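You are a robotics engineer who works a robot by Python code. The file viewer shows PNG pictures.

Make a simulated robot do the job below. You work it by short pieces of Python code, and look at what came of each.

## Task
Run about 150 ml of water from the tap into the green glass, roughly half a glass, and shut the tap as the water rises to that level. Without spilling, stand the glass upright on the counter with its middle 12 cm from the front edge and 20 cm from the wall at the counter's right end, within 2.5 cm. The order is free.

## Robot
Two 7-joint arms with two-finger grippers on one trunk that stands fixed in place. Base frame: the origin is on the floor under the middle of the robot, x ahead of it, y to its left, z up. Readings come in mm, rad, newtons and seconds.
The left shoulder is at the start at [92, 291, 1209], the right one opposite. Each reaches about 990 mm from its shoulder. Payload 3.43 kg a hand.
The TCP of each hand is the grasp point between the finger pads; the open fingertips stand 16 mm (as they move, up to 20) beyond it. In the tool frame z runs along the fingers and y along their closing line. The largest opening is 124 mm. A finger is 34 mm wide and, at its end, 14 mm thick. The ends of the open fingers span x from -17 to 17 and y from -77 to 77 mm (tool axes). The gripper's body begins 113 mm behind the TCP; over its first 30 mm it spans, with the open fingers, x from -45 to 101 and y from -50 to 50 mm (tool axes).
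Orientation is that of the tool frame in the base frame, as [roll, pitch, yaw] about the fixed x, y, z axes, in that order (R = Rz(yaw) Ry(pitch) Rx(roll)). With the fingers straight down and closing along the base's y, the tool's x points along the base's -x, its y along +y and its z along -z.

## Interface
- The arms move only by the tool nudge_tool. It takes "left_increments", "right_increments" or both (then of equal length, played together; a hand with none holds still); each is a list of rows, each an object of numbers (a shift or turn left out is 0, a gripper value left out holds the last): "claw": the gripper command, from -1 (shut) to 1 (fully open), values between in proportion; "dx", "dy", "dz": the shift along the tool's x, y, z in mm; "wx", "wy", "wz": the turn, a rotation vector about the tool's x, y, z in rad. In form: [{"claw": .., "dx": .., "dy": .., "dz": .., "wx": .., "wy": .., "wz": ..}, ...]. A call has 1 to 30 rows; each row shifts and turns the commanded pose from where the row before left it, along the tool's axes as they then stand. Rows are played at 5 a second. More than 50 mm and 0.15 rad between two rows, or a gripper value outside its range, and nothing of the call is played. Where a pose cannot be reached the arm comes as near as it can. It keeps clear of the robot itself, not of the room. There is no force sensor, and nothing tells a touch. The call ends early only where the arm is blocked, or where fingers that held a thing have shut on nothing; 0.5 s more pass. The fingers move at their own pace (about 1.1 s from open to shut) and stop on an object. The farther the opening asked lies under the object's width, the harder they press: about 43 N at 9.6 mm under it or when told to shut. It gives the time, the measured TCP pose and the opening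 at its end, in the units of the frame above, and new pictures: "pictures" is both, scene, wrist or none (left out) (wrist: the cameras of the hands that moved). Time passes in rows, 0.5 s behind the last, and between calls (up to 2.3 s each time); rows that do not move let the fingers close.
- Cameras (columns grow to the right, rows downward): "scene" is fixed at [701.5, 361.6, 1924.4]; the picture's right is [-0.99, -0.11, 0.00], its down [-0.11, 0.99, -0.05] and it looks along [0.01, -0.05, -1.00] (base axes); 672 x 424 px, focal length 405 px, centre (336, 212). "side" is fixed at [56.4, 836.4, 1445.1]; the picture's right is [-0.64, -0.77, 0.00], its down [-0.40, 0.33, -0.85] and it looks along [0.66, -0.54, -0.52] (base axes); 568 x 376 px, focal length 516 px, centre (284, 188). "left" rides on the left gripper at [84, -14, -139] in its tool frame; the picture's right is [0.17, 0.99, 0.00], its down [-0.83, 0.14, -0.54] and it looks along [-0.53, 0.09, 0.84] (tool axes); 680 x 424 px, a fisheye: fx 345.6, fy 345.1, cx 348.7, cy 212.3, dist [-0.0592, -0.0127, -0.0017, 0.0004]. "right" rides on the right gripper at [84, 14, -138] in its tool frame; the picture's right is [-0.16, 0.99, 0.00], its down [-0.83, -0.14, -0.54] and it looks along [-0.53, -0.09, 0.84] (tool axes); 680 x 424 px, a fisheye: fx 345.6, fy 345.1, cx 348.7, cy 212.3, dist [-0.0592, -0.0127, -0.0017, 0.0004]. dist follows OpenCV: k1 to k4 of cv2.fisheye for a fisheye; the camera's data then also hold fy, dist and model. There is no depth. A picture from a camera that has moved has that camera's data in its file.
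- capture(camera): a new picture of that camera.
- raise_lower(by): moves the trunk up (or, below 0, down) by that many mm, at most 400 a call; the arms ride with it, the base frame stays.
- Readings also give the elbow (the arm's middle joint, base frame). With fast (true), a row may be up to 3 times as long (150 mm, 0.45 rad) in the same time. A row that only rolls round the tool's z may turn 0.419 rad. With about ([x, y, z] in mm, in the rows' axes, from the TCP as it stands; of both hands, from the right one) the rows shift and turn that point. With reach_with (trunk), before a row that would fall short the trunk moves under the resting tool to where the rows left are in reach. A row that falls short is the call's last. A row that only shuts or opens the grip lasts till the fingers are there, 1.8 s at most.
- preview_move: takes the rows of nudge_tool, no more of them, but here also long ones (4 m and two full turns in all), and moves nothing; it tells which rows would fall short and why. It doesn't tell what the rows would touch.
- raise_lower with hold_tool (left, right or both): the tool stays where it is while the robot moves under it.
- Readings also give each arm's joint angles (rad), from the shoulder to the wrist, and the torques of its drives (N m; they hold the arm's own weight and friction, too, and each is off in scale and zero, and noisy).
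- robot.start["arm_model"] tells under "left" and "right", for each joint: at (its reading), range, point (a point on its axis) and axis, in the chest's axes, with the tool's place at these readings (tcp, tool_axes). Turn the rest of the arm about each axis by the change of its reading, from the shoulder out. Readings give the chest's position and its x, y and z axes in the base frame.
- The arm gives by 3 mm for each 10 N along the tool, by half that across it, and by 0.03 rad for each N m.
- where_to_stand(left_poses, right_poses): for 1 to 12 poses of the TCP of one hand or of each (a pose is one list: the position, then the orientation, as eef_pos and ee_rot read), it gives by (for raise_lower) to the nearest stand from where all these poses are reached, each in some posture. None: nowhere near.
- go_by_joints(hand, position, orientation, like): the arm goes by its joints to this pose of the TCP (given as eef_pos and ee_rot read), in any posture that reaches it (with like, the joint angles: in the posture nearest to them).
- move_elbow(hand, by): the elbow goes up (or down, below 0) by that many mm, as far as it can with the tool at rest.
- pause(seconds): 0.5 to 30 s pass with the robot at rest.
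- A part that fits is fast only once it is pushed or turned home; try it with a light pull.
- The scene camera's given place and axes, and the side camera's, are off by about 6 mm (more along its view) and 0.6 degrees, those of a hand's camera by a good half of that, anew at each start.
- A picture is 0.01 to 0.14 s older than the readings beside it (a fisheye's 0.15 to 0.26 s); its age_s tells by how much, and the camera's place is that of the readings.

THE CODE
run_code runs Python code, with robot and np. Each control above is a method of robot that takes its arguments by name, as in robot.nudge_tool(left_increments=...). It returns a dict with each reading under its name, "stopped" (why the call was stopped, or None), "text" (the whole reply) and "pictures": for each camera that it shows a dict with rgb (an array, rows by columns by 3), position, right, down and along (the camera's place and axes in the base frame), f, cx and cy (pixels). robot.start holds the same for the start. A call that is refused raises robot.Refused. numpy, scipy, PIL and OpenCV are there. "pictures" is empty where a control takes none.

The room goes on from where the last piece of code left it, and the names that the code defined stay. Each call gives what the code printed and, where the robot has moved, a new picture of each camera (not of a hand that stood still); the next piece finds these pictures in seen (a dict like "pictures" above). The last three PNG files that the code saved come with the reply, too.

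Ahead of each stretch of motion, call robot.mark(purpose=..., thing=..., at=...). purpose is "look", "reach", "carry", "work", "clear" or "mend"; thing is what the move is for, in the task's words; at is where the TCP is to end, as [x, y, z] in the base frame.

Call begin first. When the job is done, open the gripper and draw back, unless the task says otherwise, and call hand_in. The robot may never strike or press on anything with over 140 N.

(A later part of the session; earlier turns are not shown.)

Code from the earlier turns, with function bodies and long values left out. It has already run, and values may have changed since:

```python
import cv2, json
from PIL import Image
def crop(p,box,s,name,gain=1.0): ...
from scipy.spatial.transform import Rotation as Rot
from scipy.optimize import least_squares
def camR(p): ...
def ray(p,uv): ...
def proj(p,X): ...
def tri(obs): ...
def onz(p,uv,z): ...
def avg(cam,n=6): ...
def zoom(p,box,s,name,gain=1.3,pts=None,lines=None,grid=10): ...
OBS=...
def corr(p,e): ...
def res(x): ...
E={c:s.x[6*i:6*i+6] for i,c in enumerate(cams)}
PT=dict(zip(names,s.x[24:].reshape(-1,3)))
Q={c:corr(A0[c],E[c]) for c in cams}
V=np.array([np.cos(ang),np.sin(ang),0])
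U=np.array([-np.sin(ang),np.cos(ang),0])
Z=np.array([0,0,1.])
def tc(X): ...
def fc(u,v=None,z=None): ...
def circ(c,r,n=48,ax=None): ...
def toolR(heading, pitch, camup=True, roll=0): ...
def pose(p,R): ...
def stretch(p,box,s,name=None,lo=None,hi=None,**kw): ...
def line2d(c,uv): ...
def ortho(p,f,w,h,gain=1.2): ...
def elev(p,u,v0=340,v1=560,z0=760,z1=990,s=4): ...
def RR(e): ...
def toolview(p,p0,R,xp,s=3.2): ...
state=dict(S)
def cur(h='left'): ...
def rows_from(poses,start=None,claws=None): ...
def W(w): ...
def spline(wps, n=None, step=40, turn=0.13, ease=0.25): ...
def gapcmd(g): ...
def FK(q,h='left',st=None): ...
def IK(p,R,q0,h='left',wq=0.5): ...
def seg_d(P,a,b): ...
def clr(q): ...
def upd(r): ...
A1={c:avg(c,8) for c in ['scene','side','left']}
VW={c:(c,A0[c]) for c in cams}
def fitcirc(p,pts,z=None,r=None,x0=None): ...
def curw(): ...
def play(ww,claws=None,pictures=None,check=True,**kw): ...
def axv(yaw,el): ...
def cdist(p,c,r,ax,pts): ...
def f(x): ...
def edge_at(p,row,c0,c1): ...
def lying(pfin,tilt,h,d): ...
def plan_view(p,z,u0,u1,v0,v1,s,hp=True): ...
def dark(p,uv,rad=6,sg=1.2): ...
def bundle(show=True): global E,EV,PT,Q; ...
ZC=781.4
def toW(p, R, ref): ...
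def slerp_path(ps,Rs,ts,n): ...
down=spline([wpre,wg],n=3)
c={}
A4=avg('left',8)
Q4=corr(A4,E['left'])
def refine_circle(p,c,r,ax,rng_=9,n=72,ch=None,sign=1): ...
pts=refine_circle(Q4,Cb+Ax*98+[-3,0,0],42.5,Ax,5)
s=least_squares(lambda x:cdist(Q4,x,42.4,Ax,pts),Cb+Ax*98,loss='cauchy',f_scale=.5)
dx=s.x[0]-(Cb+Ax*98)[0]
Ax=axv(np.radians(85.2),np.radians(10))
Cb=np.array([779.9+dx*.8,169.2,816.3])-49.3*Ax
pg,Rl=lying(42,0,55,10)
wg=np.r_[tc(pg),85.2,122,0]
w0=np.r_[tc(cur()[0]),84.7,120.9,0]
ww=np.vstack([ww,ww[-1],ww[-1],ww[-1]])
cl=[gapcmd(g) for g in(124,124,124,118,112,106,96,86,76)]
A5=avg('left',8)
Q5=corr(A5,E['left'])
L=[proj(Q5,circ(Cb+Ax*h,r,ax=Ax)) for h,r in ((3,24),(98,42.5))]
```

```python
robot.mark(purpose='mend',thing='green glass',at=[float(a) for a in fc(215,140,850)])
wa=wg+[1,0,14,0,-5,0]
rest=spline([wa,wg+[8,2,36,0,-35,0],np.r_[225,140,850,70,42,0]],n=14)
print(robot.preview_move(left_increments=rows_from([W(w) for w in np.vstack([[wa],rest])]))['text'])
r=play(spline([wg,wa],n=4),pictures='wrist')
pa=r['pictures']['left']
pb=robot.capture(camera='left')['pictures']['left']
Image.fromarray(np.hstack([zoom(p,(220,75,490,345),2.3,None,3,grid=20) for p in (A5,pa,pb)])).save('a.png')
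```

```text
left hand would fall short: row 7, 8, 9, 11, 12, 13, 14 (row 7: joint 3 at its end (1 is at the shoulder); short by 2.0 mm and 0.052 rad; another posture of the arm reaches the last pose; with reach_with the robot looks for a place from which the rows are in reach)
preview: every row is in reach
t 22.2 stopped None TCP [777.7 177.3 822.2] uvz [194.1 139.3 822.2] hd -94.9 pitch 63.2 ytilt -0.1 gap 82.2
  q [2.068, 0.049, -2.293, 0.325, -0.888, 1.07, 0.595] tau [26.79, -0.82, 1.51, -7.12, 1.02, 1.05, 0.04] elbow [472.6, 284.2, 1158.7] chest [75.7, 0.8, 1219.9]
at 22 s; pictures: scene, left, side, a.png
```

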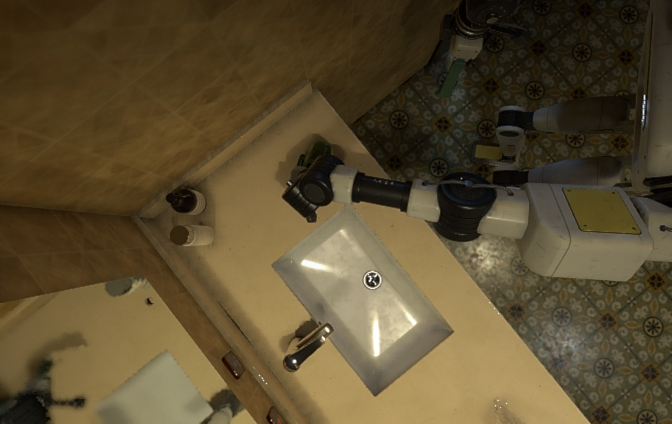

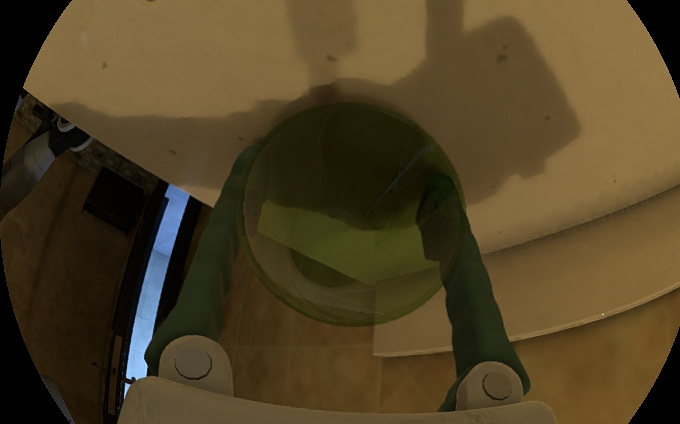

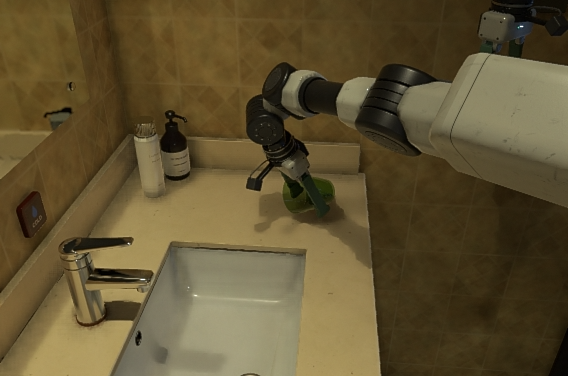

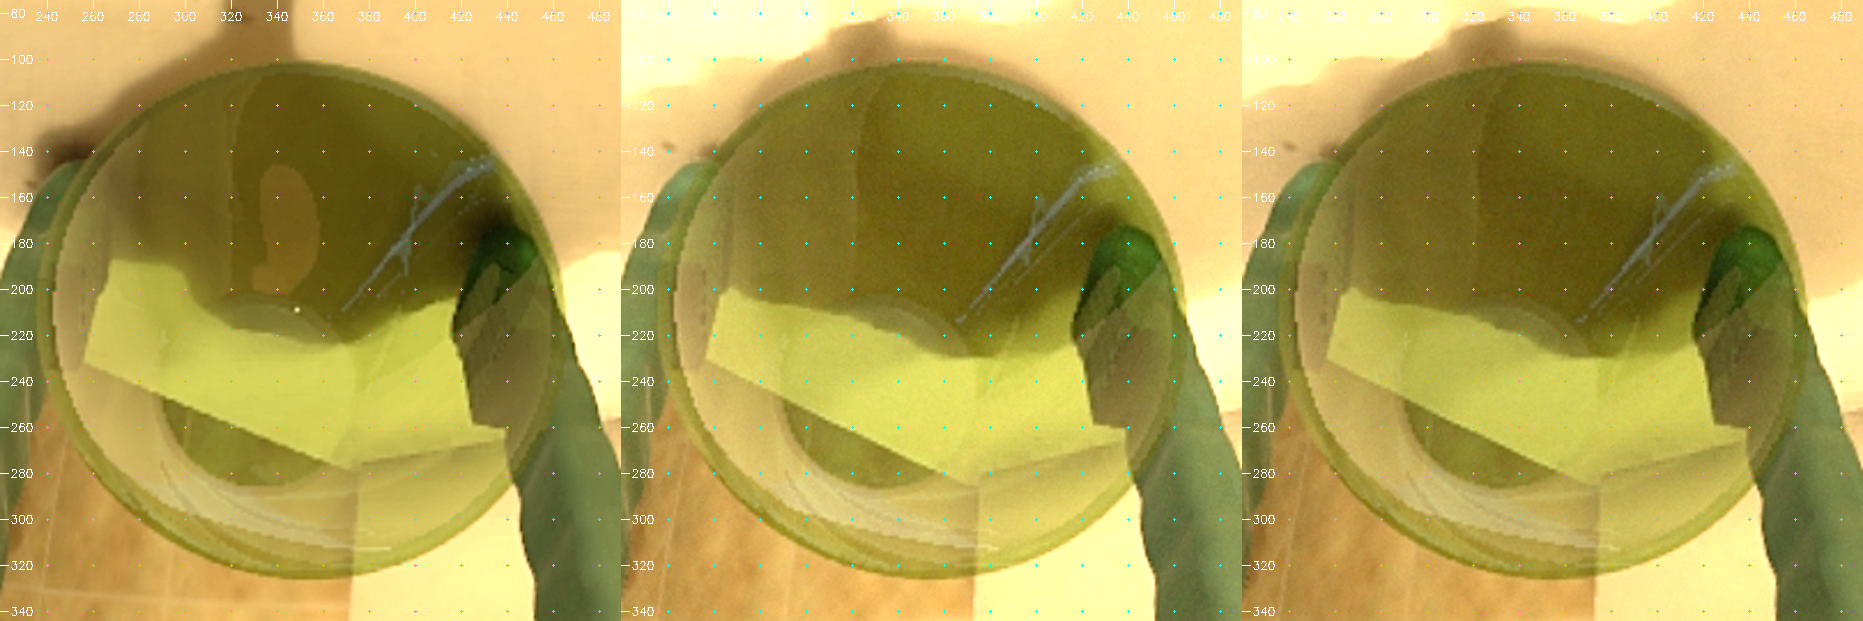

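```python
ok=None
for name,wps in [('a',[wa,(200,138,846,85,90,0),(215,138,851,68,62,0),(235,150,851,45,42,0)]),
                 ('b',[wa,(205,125,846,85,90,0),(225,120,851,65,62,0),(245,135,851,40,42,0)]),
                 ('c',[wa,(200,130,846,78,88,0),(215,130,851,55,62,0),(235,145,851,30,42,0)])]:
    ww=spline(wps,turn=.115)
    t=robot.preview_move(left_increments=rows_from([W(w) for w in ww]))['text']; print(name,len(ww),t)
    if ok is None and t.startswith('every'): ok=ww
if ok is not None:
    robot.mark(purpose='mend',thing='green glass',at=[float(a) for a in fc(*ok[-1][:3])])
    r=play(ok)
    A6=avg('left',8); Q6=corr(A6,E['left']); st6=dict(state)
    Image.fromarray(np.hstack([zoom(p,(220,75,490,345),3,None,3,grid=20) for p in (A5,A6)])).save('a.png')
```

```text
a 16 left hand would fall short: row 7, 10, 11, 12 (row 7: joint 3 at its end (1 is at the shoulder); short by 3.0 mm and 0.122 rad; another posture of the arm reaches the last pose; with reach_with the robot looks for a place from which the rows are in reach)
b 17 left hand would fall short: row 8, 10, 11, 12, 13 (row 8: the arm would meet the robot's body; short by 3.0 mm and 0.105 rad; another posture of the arm reaches the last pose; with reach_with the robot looks for a place from which the rows are in reach)
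c 17 left hand would fall short: row 10, 11, 12 (row 10: the arm would meet the robot's body; short by 3.0 mm and 0.105 rad; another posture of the arm reaches the last pose; with reach_with the robot looks for a place from which the rows are in reach)
at 22 s; pictures: scene, side
```

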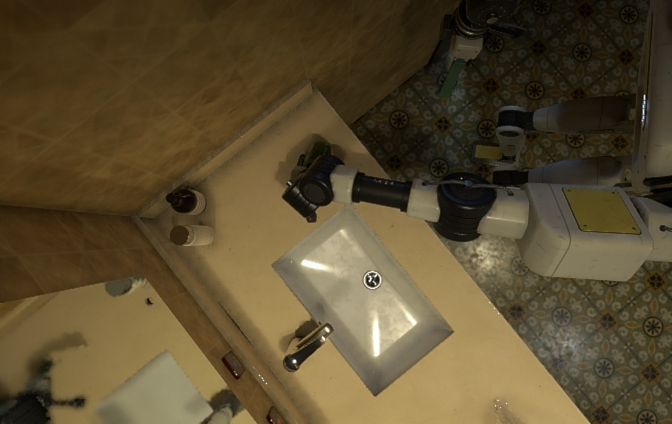

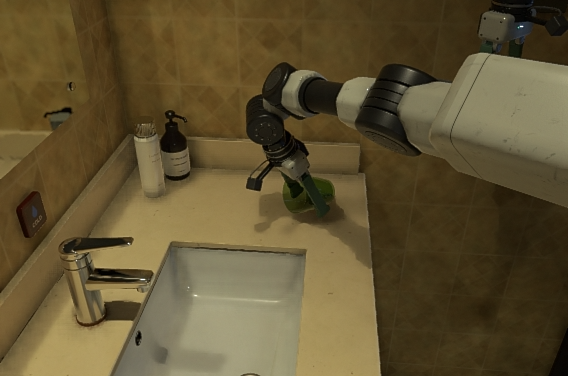

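```python
p0,R0=cur()
gl_b=R0.T@(Cb+[0,0,0]-pg) if False else Rl.T@(Cb-pg); gl_a=Rl.T@Ax
def lowest(w):
    p,R=W(w); a=R@gl_a; b=p+R@gl_b
    return min(circ(b,27,ax=a)[:,2].min(),circ(b+98*a,43,ax=a)[:,2].min())-ZC
cands={}
for hd in (5,20,35):
  for end in [(250,175),(275,220)]:
    pe=fc(*end,853); 
    ww=slerp_path([p0,p0+(pe-p0)*[.35,.35,.8],pe],[R0,toolR(hd,42)],[0,.35,1],18)
    t=robot.preview_move(left_increments=rows_from([W(w) for w in ww]))['text']; print(hd,end,round(min(map(lowest,ww)),1),t[:150])
    cands[hd,end]=ww
```

```text
5 (250, 175) 10.9 every row is in reach
5 (275, 220) 10.9 every row is in reach
20 (250, 175) 10.8 every row is in reach
20 (275, 220) 10.8 every row is in reach
35 (250, 175) 10.7 every row is in reach
35 (275, 220) 10.7 every row is in reach
at 22 s; pictures: scene, side
```

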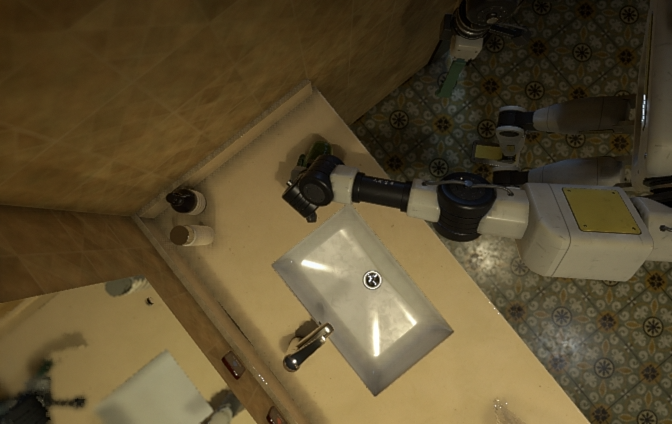

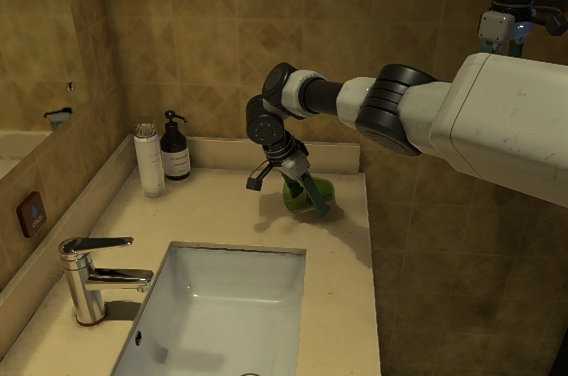

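```python
ww=cands[35,(275,220)]
robot.mark(purpose='mend',thing='green glass',at=[float(a) for a in fc(*ww[-1][:3])])
r=play(ww)
A6=avg('left',8); Q6=corr(A6,E['left']); st6=dict(state)
Image.fromarray(np.hstack([zoom(p,(220,75,490,345),3,None,3,grid=20) for p in (A5,A6)])).save('a.png')
```

```text
preview: every row is in reach
t 26.2 stopped None TCP [776.8 289.7 851.9] uvz [273.9 218.4 851.9] hd 35.1 pitch 42.0 ytilt -0.0 gap 82.2
  q [2.279, 0.215, -2.238, 1.393, -1.182, -0.576, 0.291] tau [24.5, -0.7, 5.57, -3.94, -0.98, -1.86, -0.04] elbow [473.3, 347.5, 1238.0] chest [75.9, 0.5, 1217.7]
at 26 s; pictures: scene, left, side, a.png
```

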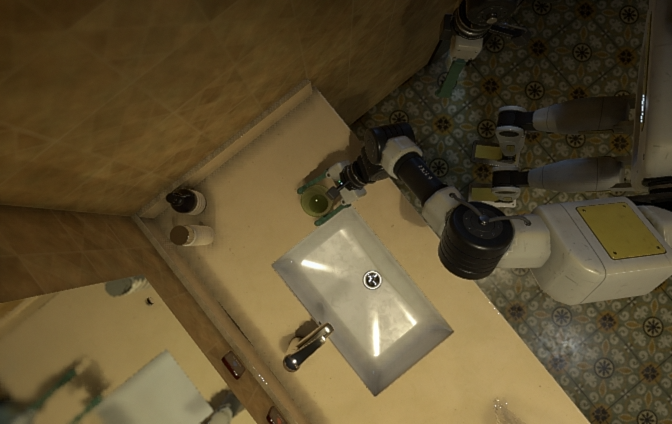

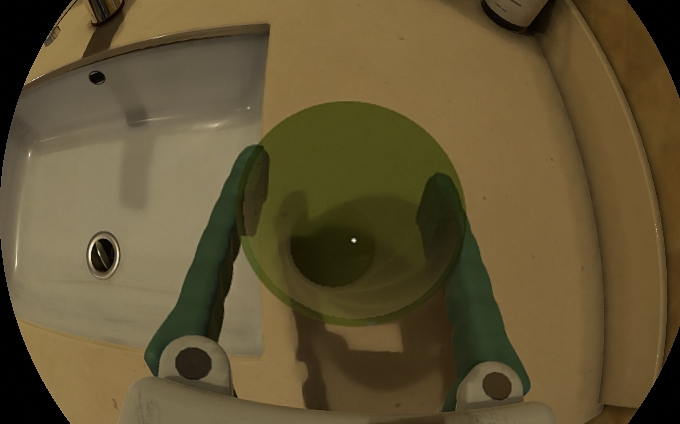

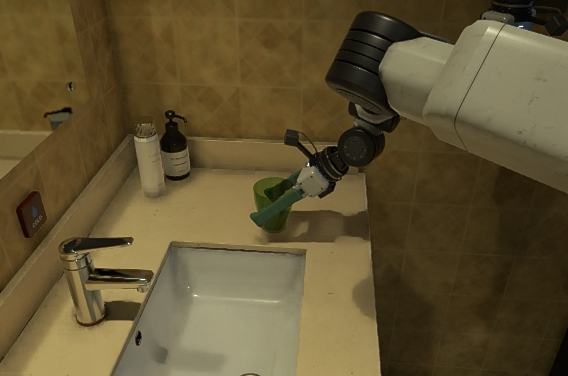

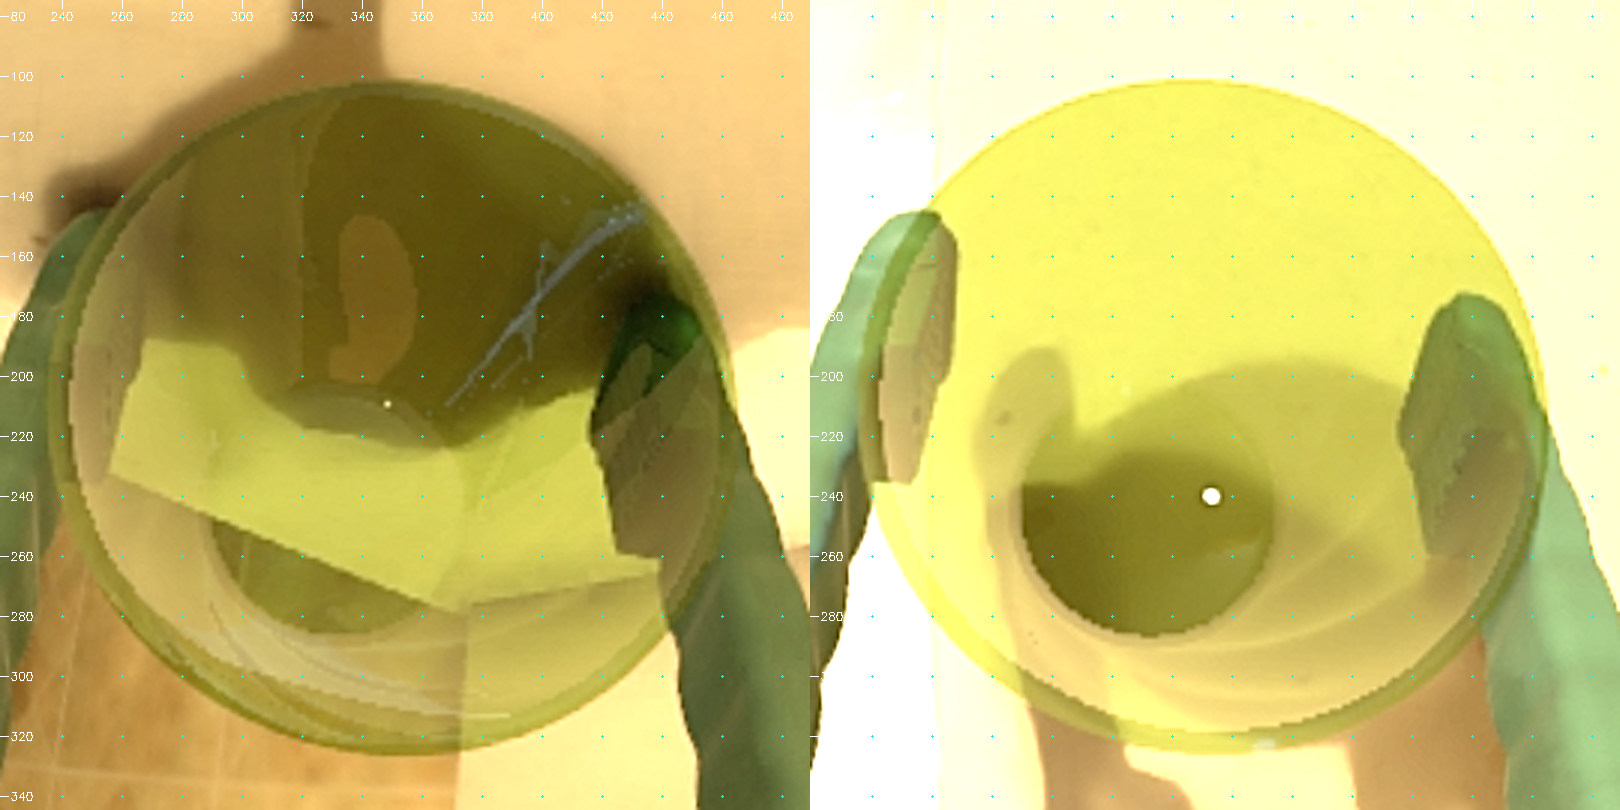

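```python
VW['l6']=('left',A6); Q['l6']=Q6
ims=[]
for n in ['bBR','bFR','overflow','drain']:
    uv=proj(Q6,PT[n])[0]; x0,y0=int(uv[0])-22,max(int(uv[1])-28,0); print(n,uv)
    ims.append(zoom(Q6,(x0,y0,x0+44,y0+56),8,None,1.5,pts=[uv]))
Image.fromarray(np.hstack(ims)).save('b.png')
Q['scene1']=corr(A1['scene'],E['scene']); Q['side1']=corr(A1['side'],E['side'])
def floor_view(p,zf,u0=440,u1=640,v0=180,v1=420,s=2.2):
    g=p['rgb'].mean(2); pp=dict(p); ref=proj(p,fc(590,320,648))[0]; m=g[int(ref[1]) if ref[1]<g.shape[0] else 340,int(ref[0])]
    pp['rgb']=np.dstack([np.clip((g/m-.5)/.6,0,1)*255]*3)
    im=ortho(pp,lambda x,y:fc(np.c_[u1-x/s,v1-y/s,zf(v1-y/s)]),int((u1-u0)*s),int((v1-v0)*s),1.0)
    for u in range(u0,u1,20):
        cv2.putText(im,str(u),(int((u1-u)*s)-12,12),0,.35,(255,0,0),1)
        for v in range(v0,v1,20): cv2.circle(im,(int((u1-u)*s),int((v1-v)*s)),1,(255,0,0),-1)
    for v in range(v0,v1,20): cv2.putText(im,str(v),(2,int((v1-v)*s)+4),0,.35,(255,0,0),1)
    return im
zf=lambda v:np.interp(v,[180,223,370,385,400,410,416,420],[640,637,648,652,662,678,700,740])
Image.fromarray(np.hstack([floor_view(Q[v],zf) for v in ['left','l3','l6','scene1']])).save('a.png')
zoom(Q6,(0,0,300,380),3,'c.png',1.7,grid=0)
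```

```text
bBR [272.22   23.057]
bFR [267.585 355.923]
overflow [98.55  77.993]
drain [103.922 255.426]
at 26 s; pictures: b.png, a.png, c.png
```

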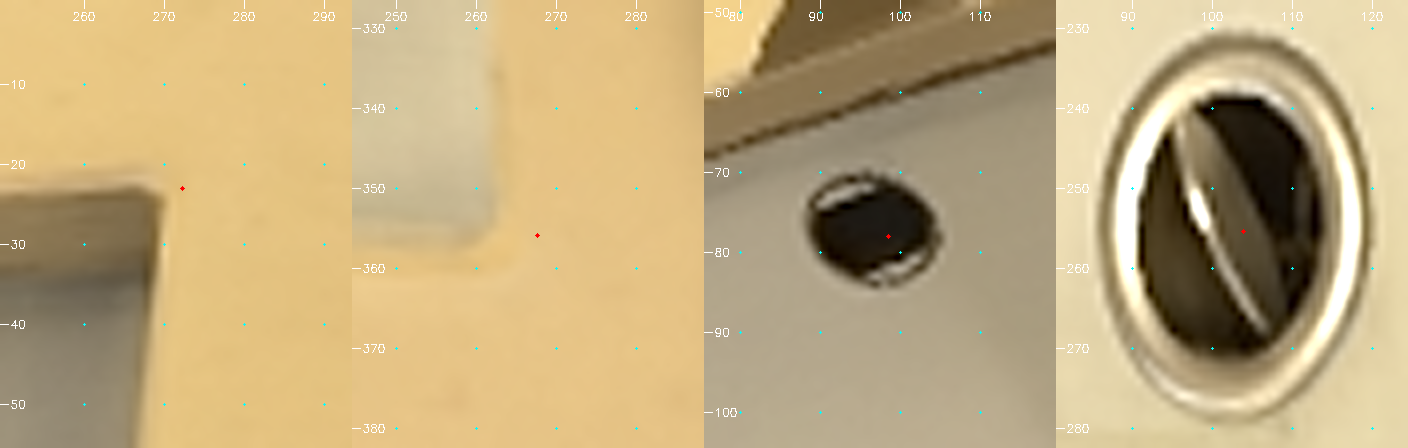

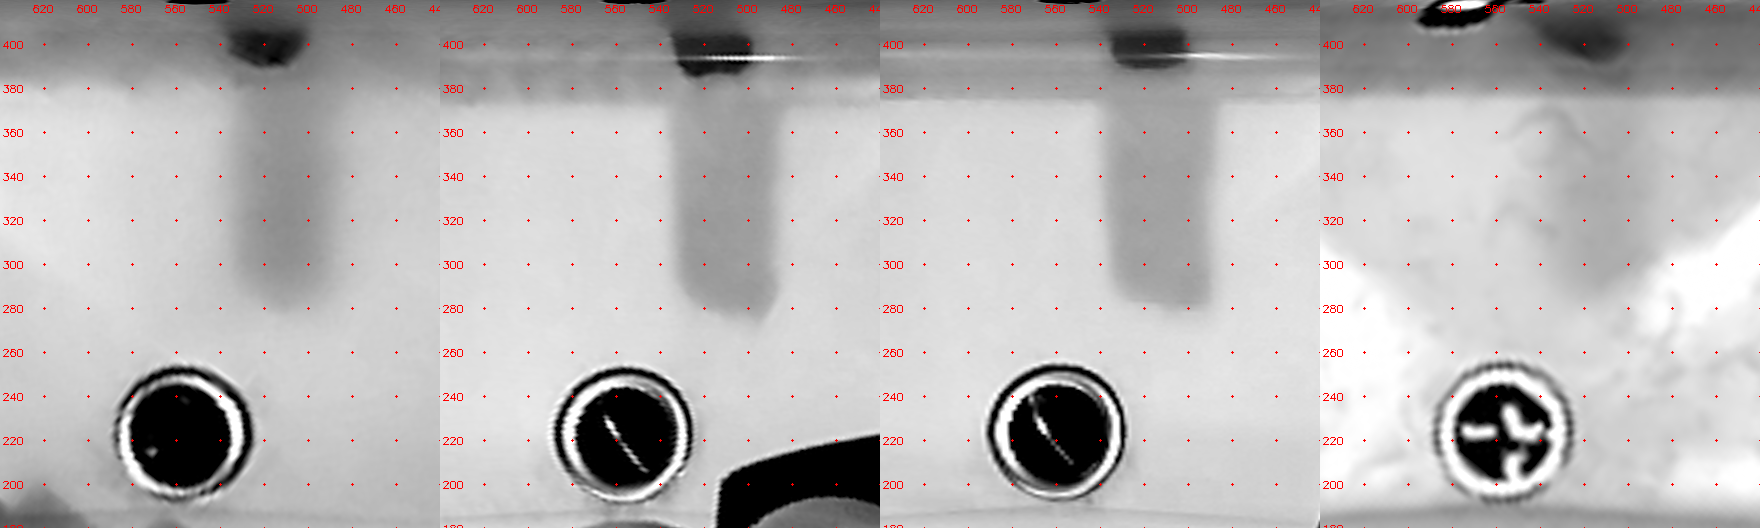

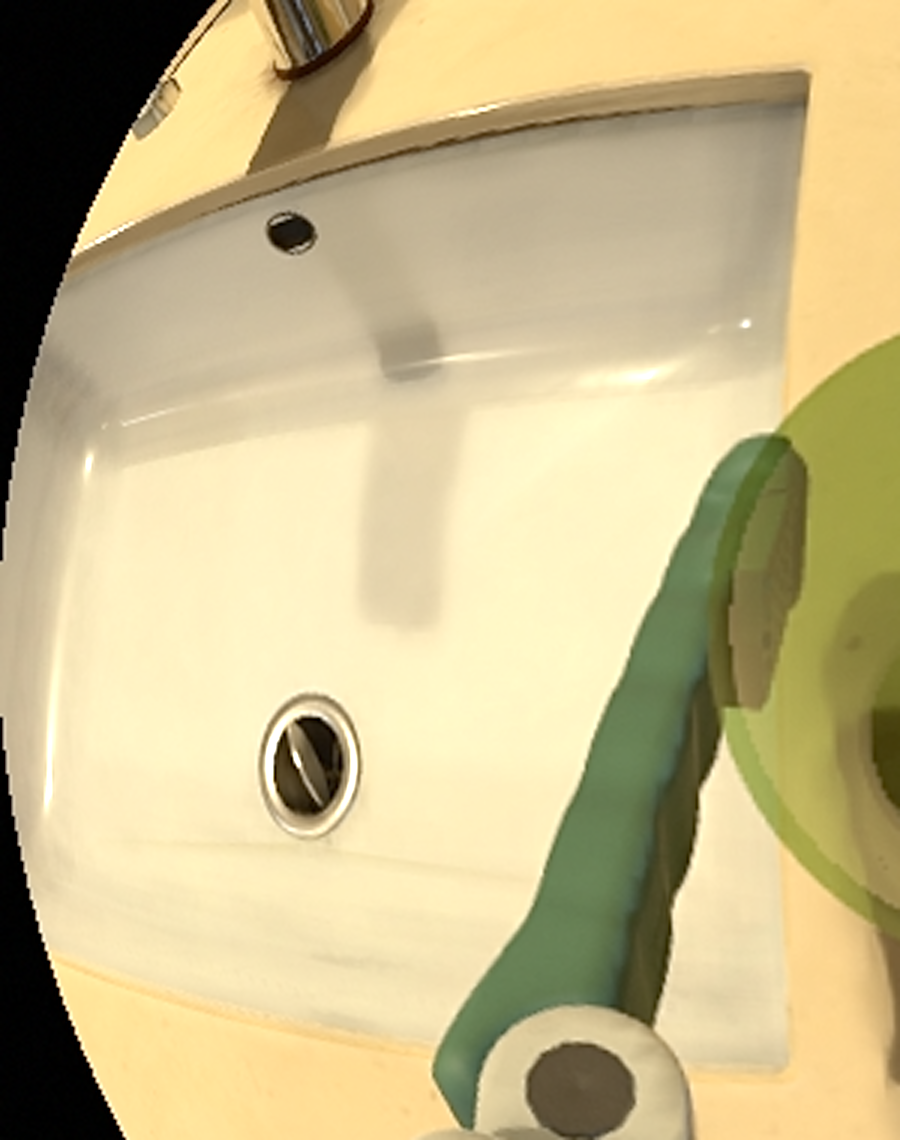

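```python
OBS['bBR']['l6']=(270.3,22);OBS['overflow']['l6']=(96.7,77);OBS['drain']['l6']=(102.8,254.8)
for n in ['s1','s2','s4','s8']:
    uv=proj(Q6,PT[n])[0]
    if n in('s2','s8'): OBS[n]['l6']=dark(Q6,uv,5)
bundle(False)
for n in ['s1','bBR','overflow','drain','tip']: print(n,tc(PT[n]))
def shadow_c(p,v,z):
    us=np.arange(470,556,.5); X=fc(np.array([[u,vv,z] for vv in np.arange(v-10,v+11,2.) for u in us]))
    uv=proj(p,X).astype(np.float32); g=cv2.remap(p['rgb'].mean(2).astype(np.float32),uv[None,:,0],uv[None,:,1],cv2.INTER_LINEAR).reshape(-1,len(us)).mean(0)
    bg=np.interp(us,[us[5],us[-5]],[g[:10].mean(),g[-10:].mean()]); d=1-g/bg; d=np.clip(d/d.max(),.25,.75)-.25; return (us*d).sum()/d.sum()
for v in (305,330,358):
    zs=np.arange(636,660,1.); o=[]
    for a,b in(('left','l6'),('left','l3')):
        dd=[shadow_c(Q[a],v,z)-shadow_c(Q[b],v,z) for z in zs]; o.append(round(float(np.interp(0,dd,zs)),1))
    print(v,o)
aer=fc(549,390.5,852)
ims=[]
for v in ['side','left','right','l6','l3']:
    uv=proj(Q[v],aer)[0]; hw=18; x0,y0=int(np.clip(uv[0]-hw,0,Q[v]['rgb'].shape[1]-2*hw)),max(int(uv[1])-hw,0)
    ims.append(np.vstack([zoom(Q[v],(x0,y0,x0+2*hw,y0+2*hw),10,None,1.4,lines=l,pts=pt) for l,pt in(([proj(Q[v],circ(aer,10.5))],[uv]),(None,None))]))
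Image.fromarray(np.hstack(ims[:4])).save('a.png')
# in-hand pose
def inhand(A,st,rim0=None,base_pts=None):
    q=corr(A,E['left']); p=np.array(st['left_eef_pos']);R=RR(st['left_ee_rot'])
    a=R@gl_a; b=p+R@gl_b
    pts=refine_circle(q,b+97.5*a,42.4,a,8)
    pb=refine_circle(q,b+a,26,a,7) if base_pts is None else base_pts
    def f(x):
        aa=Rot.from_rotvec([x[3],x[4],0]).apply(a)
        return np.r_[cdist(q,x[:3]+97.5*aa,42.4,aa,pts),cdist(q,x[:3]+aa,x[5],aa,pb)]
    s=least_squares(f,np.r_[b,0,0,26],loss='cauchy',f_scale=.5,x_scale=[1,1,1,.02,.02,1]); x=s.x
    aa=Rot.from_rotvec([x[3],x[4],0]).apply(a)
    im=zoom(q,(220,75,490,345),3,None,1.8,grid=20,lines=[proj(q,circ(x[:3]+97.5*aa,42.4,ax=aa)),proj(q,circ(x[:3]+aa,x[5],ax=aa))])
    print('base',tc(x[:3]),'axis uvz',np.array([aa@U,aa@V,aa[2]]),'rb',x[5].round(1),'tool',R.T@(x[:3]-p),R.T@aa)
    return R.T@(x[:3]-p),R.T@aa,im
b_,a_,im=inhand(A6,st6); Image.fromarray(im).save('b.png'); print(gl_b,gl_a)
```

```text
cost 57.98930312566586 106
{'scene': array([-1.213,  0.613, -2.296, -0.001, -0.004, -0.002]), 'side': array([-0.856,  0.15 ,  4.474,  0.   , -0.004,  0.003]), 'left': array([ 1.768,  0.349, -6.041, -0.004,  0.002, -0.002]), 'right': array([ 0.131, -2.407,  3.66 ,  0.004, -0.   ,  0.001])}
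s1 [203.209 231.501 784.324]
bBR [327.445 417.777 784.256]
overflow [552.512 418.349 740.961]
drain [557.843 222.284 639.75 ]
tip [549.329 395.45  954.328]
305 [644.9, 645.5]
330 [648.5, 647.6]
358 [649.3, 649.5]
base [278.472 206.88  798.869] axis uvz [-0.008 -0.007  1.   ] rb 26.7 tool [-47.553  -2.416  26.438] [ 0.74   0.009 -0.673]
[-47.563   0.44   29.37 ] [ 0.743 -0.007 -0.669]
at 26 s; pictures: a.png, b.png
```

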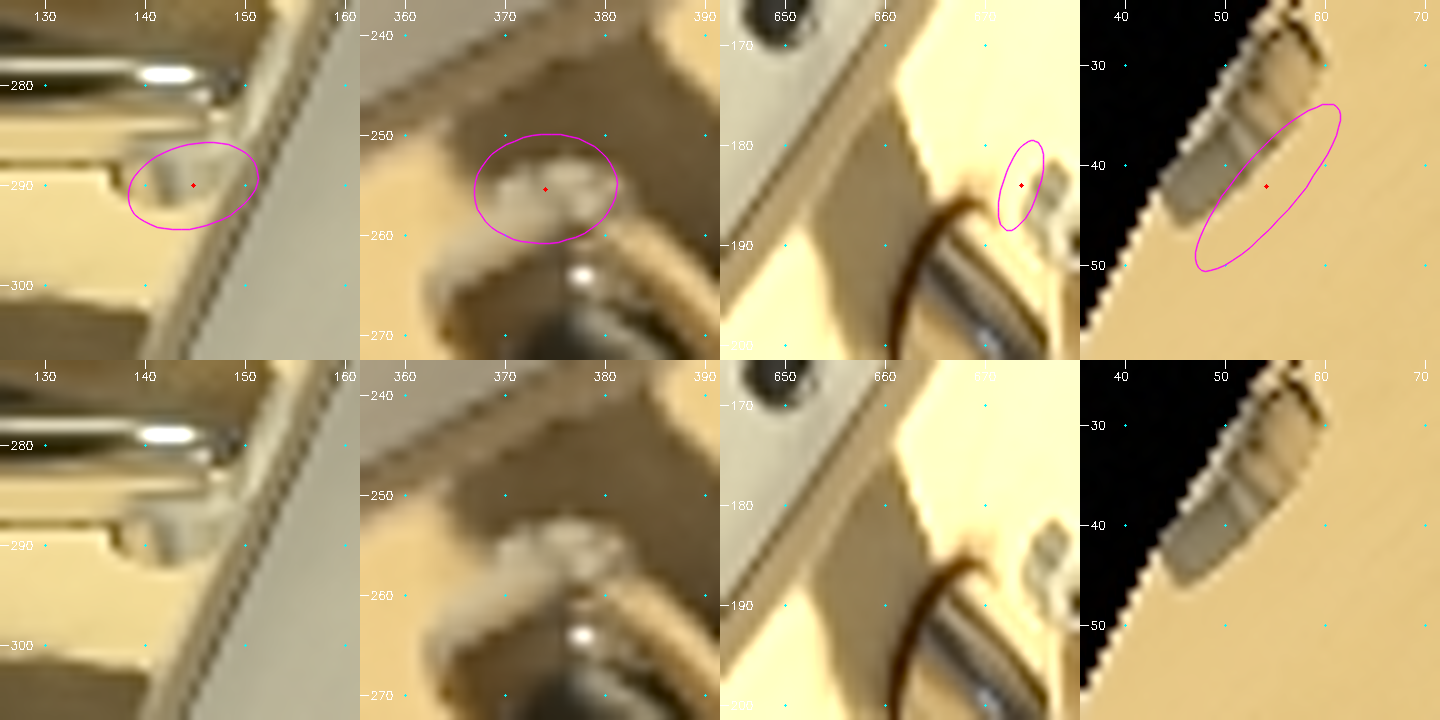

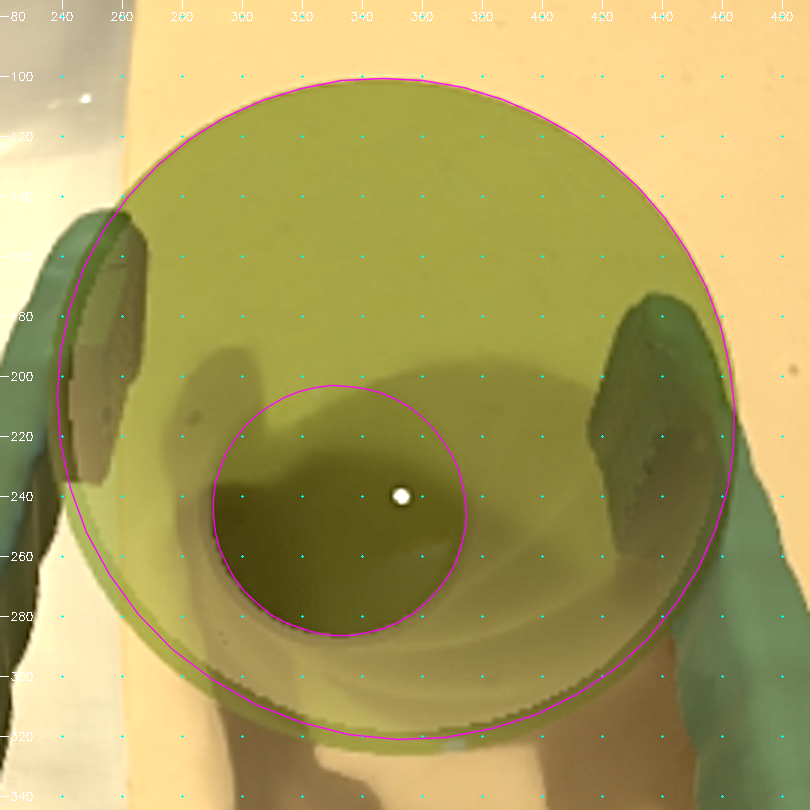

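```python
X,e=tri([(Q['side'],(142.5,288)),(Q['left'],(375.6,256.8)),(Q['right'],(676,185.5)),(Q['l6'],(51.3,38.2))]); AER=X; print('aerator',tc(X),e)
gl_b,gl_a=b_,a_
def tcp_for(base_uvz,hd,pitch): return np.r_[tc(fc(*base_uvz)-toolR(hd,pitch)@gl_b),hd,pitch,0]
wend=tcp_for((551,371,660),45.2,37.5); print(wend)
robot.mark(purpose='carry',thing='green glass',at=[float(a) for a in fc(*tcp_for((551,371,651),45.2,37.5)[:3])])
ww=spline([curw(),(340,250,858,38,42,0),(430,290,835,42,41,0),(510,335,765,44.5,39,0),wend],step=26); print(ww.round())
r=play(ww)
A7=avg('left',8); Q7=corr(A7,E['left']); st7=dict(state)
zoom(Q7,(150,0,560,400),2.6,'a.png',1.8,grid=20,pts=proj(Q7,[PT['overflow'],fc(549,393,755)]))
A7s=avg('side',6); zoom(A7s,(100,260,300,376),6,'b.png',1.5)
```

```text
aerator [551.441 391.755 858.421] [0.8, 2.0, 1.0, 0.3]
[548.584 378.974 713.821  45.2    37.5     0.   ]
[[281. 222. 854.  35.  42.   0.]
 [297. 230. 856.  36.  42.   0.]
 [319. 240. 858.  37.  42.   0.]
 [341. 250. 858.  38.  42.   0.]
 [363. 260. 856.  39.  42.   0.]
 [385. 270. 851.  40.  42.   0.]
 [407. 279. 844.  41.  41.   0.]
 [428. 289. 836.  42.  41.   0.]
 [447. 299. 825.  43.  41.   0.]
 [465. 307. 811.  43.  40.   0.]
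 [482. 316. 796.  44.  40.   0.]
 [497. 326. 779.  44.  39.   0.]
 [512. 337. 763.  45.  39.   0.]
 [525. 349. 747.  45.  38.   0.]
 [537. 363. 731.  45.  38.   0.]
 [545. 374. 720.  45.  38.   0.]
 [549. 379. 714.  45.  38.   0.]]
preview: every row is in reach
t 30.0 stopped None TCP [697.8 597.2 713.8] uvz [546.7 380.9 713.8] hd 45.0 pitch 37.2 ytilt 0.3 gap 82.2
  q [1.916, 0.834, -2.145, 1.377, -0.548, -0.915, -0.333] tau [19.64, 4.5, 5.84, -0.82, 1.06, -1.93, -0.03] elbow [357.8, 558.5, 1128.3] chest [75.9, 0.1, 1218.7]
at 30 s; pictures: scene, left, side, a.png, b.png
```

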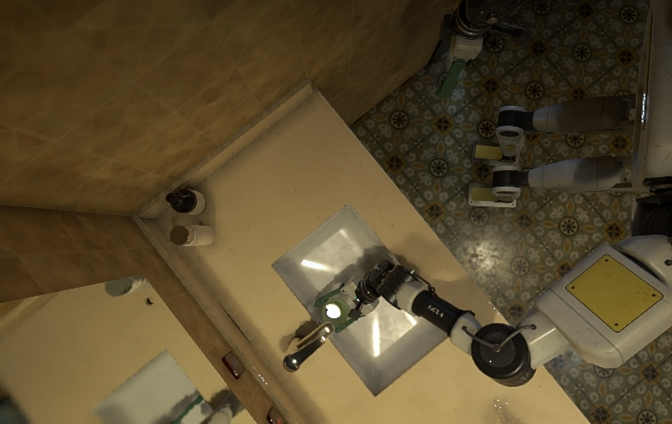

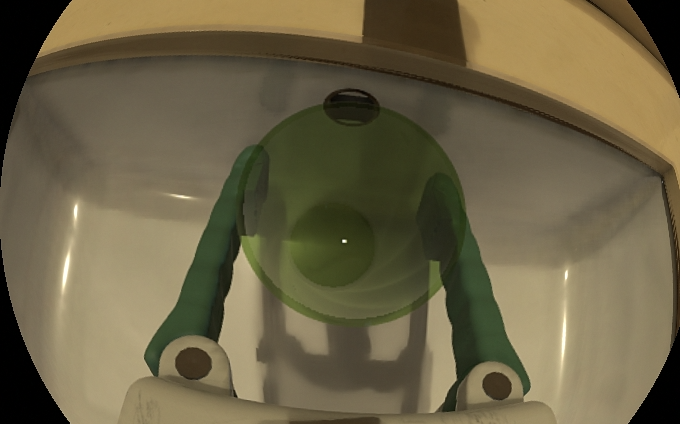

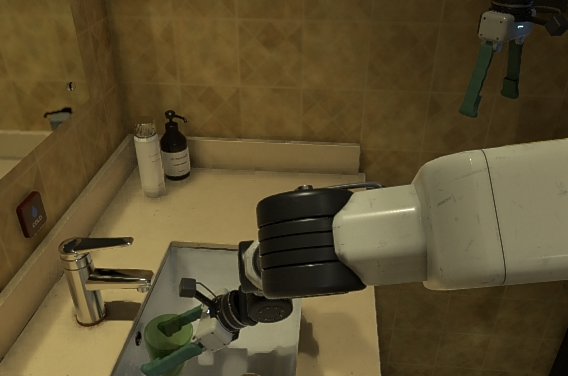

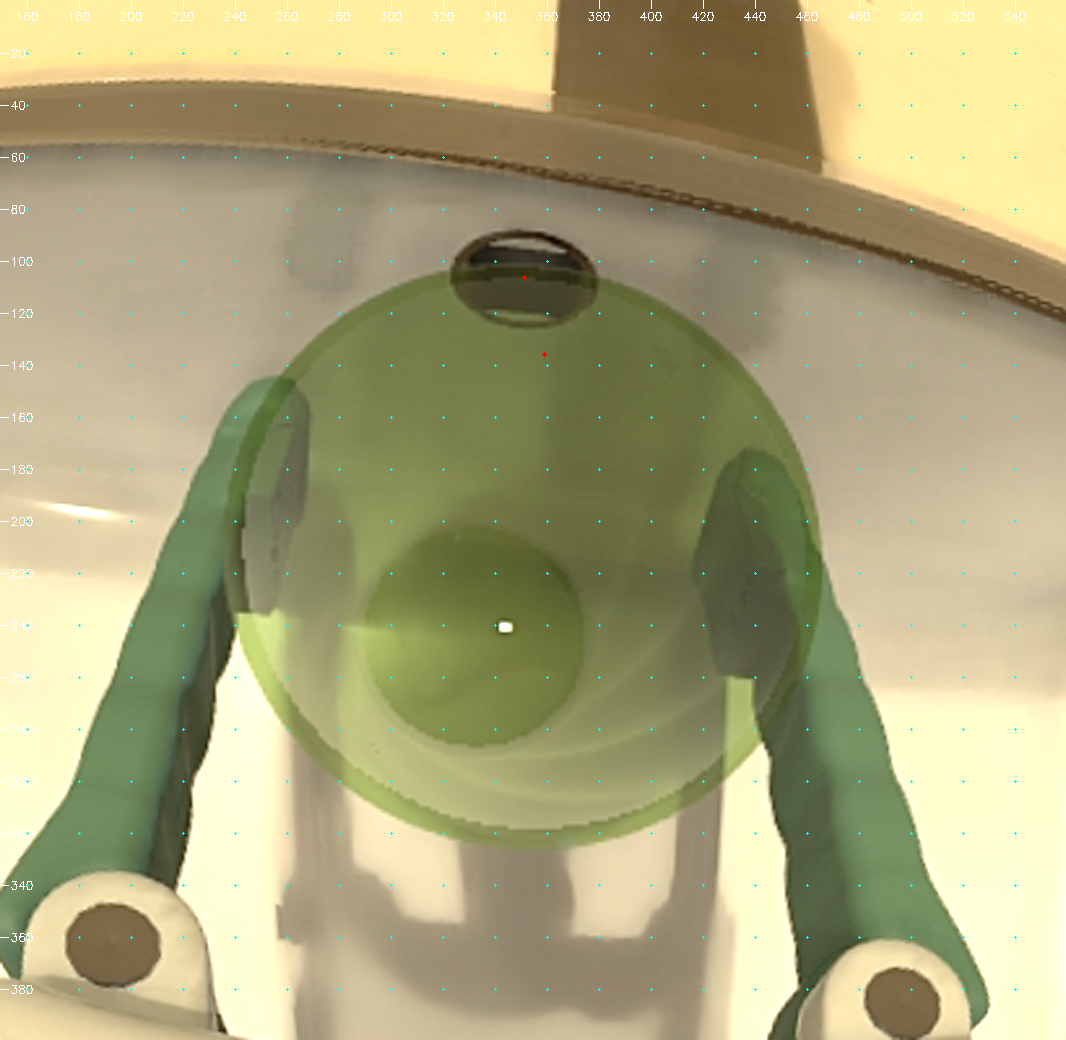

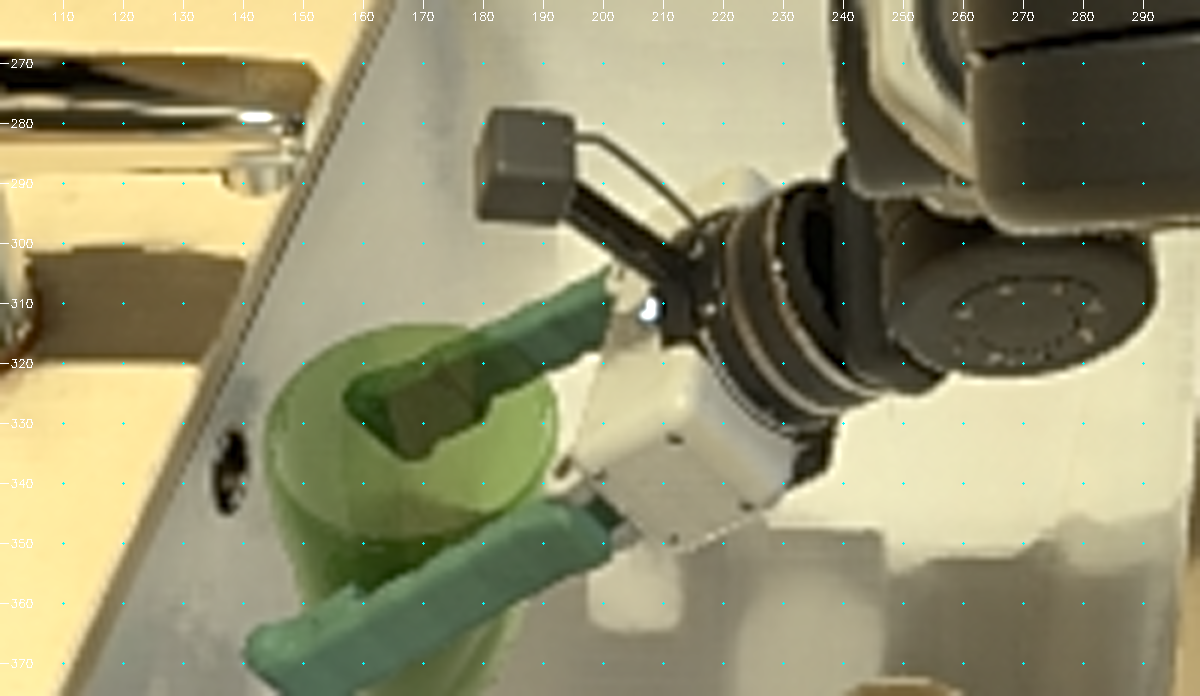

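```python
def jac(q,st=None):
    p,R,_=FK(q,st=st); J=[]
    for i in range(7):
        dq=np.array(q,float);dq[i]+=1e-4; p2,R2,_=FK(dq,st=st); J.append((p2-p)/1e-4/1000)
    return np.array(J)
def step_world(d,n=1,dpitch=0,pictures=None,claw=None):
    p,R=cur(); poses=[(p+np.array(d)*(i+1)/n,R@Rot.from_rotvec([0,-np.radians(dpitch)*(i+1)/n,0]).as_matrix()) for i in range(n)]
    rows=rows_from(poses,claws=None if claw is None else [claw]*n)
    kw={'pictures':pictures} if pictures else {}
    return upd(robot.nudge_tool(left_increments=rows,**kw))
def basepix(p):
    g=p['rgb'].astype(float)[:,326:340,2].mean(1); d=np.diff(cv2.GaussianBlur(g[:,None],(0,0),1)[:,0])
    def pk(a,b,sg):
        w=sg*d[a:b]; i=w[1:-1].argmax()+1; return a+.5+i+(w[i-1]-w[i+1])/(2*(w[i-1]+w[i+1]-2*w[i]))
    return round(pk(270,305,1),1),round(pk(321,338,1),1)
J=jac(state['left_joint angles']); print(J[:,2]); tau0=np.array(state['left_joint torques']); z0=cur()[0][2]; print(basepix(A7))
tot=0
for d,n in [(2.5*U-5*Z,2),(-2*Z,1),(-2*Z,1),(-1.5*Z,1)]:
    r=step_world(d,n,pictures='wrist'); tot+=d[2]
    dt=np.array(state['left_joint torques'])-tau0; Fz=-(dt@J[:,2])/(J[:,2]@J[:,2])
    bp=basepix(r['pictures']['left']); print('  cmd',tot,'meas',round(cur()[0][2]-z0,1),'Fz',round(Fz,1),bp)
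    if Fz>5 or abs(bp[0]-basepix(A7)[0])>1: break
```

```text
[ 0.605  0.069  0.248 -0.146  0.061 -0.184 -0.   ]
(np.float64(286.6), np.float64(323.6))
t 30.7 stopped None TCP [693.5 600.5 709.1] uvz [552.  380.3 709.1] hd 44.9 pitch 37.2 ytilt 0.3 gap 82.2
  q [1.909, 0.836, -2.155, 1.372, -0.527, -0.911, -0.34] tau [18.43, 5.06, 5.5, -1.46, 1.07, -1.71, -0.09] elbow [357.1, 555.2, 1127.4] chest [75.9, -0.1, 1218.7]
  cmd -5.0 meas -4.7 Fz 1.5 (np.float64(286.6), np.float64(323.9))
t 31.2 stopped None TCP [694.6 599.9 706.8] uvz [550.8 380.6 706.8] hd 45.0 pitch 37.2 ytilt 0.3 gap 82.2
  q [1.906, 0.834, -2.155, 1.367, -0.522, -0.909, -0.34] tau [19.56, 3.22, 5.41, -1.64, 1.03, -1.89, -0.03] elbow [359.2, 558.4, 1124.6] chest [75.9, -0.1, 1218.7]
  cmd -7.0 meas -7.0 Fz 0.3 (np.float64(286.7), np.float64(323.8))
t 31.9 stopped None TCP [694.  597.7 706.4] uvz [549.7 378.6 706.4] hd 45.0 pitch 37.3 ytilt 0.3 gap 82.2
  q [1.902, 0.833, -2.155, 1.365, -0.52, -0.908, -0.34] tau [18.55, 4.98, 5.93, -2.38, 0.79, -1.6, -0.12] elbow [357.1, 557.3, 1122.9] chest [75.5, -0.3, 1218.7]
  cmd -9.0 meas -7.4 Fz 0.9 (np.float64(287.2), np.float64(323.6))
t 32.4 stopped None TCP [693.8 597.7 706.3] uvz [549.9 378.5 706.3] hd 44.9 pitch 37.2 ytilt 0.3 gap 82.2
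  q [1.901, 0.833, -2.157, 1.363, -0.513, -0.909, -0.342] tau [17.28, 4.61, 4.58, -2.14, 0.67, -1.2, -0.05] elbow [357.7, 556.9, 1122.7] chest [74.6, -0.1, 1218.7]
  cmd -10.5 meas -7.5 Fz 3.5 (np.float64(287.2), np.float64(323.7))
at 32 s; pictures: scene, left, side
```

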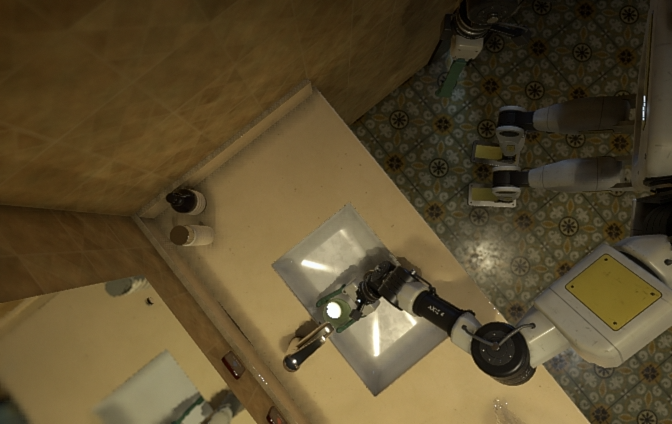

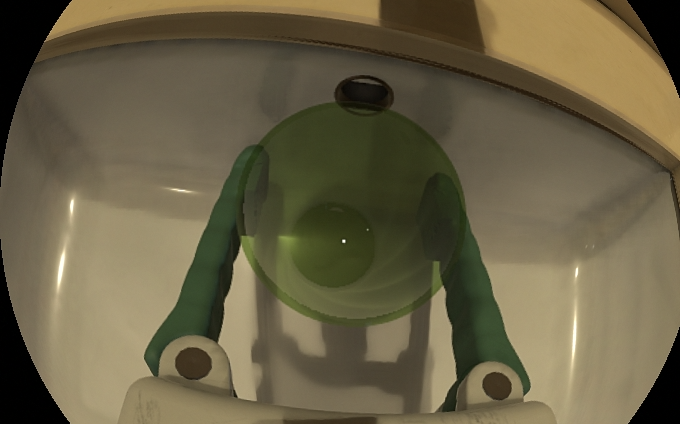

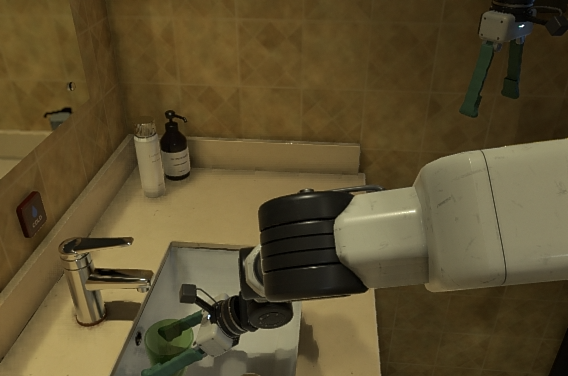

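```python
robot.mark(purpose='clear',thing='green glass',at=[float(a) for a in cur()[0]])
r=upd(robot.nudge_tool(left_increments=[{'claw':gapcmd(g)} for g in (82,87,93)]))
A8=avg('left',8); Q8=corr(A8,E['left']); st8=dict(state)
b8,a8,im=inhand(A8,st8); Image.fromarray(im).save('a.png')
A8s=avg('side',6); zoom(A8s,(100,260,300,376),6,'b.png',1.5)
```

```text
t 33.7 stopped None TCP [693.4 600.1 702.5] uvz [551.8 379.9 702.5] hd 44.9 pitch 37.2 ytilt 0.3 gap 92.9
  q [1.897, 0.829, -2.157, 1.36, -0.51, -0.909, -0.342] tau [18.51, 4.59, 5.56, -1.63, 0.71, -1.3, -0.01] elbow [360.5, 557.9, 1122.8] chest [75.1, 0.3, 1218.6]
base [552.247 368.491 646.998] axis uvz [ 0.007 -0.071  0.997] rb 27.2 tool [-51.121  -0.728  24.437] [ 0.752 -0.002 -0.659]
at 34 s; pictures: scene, left, side, a.png, b.png
```

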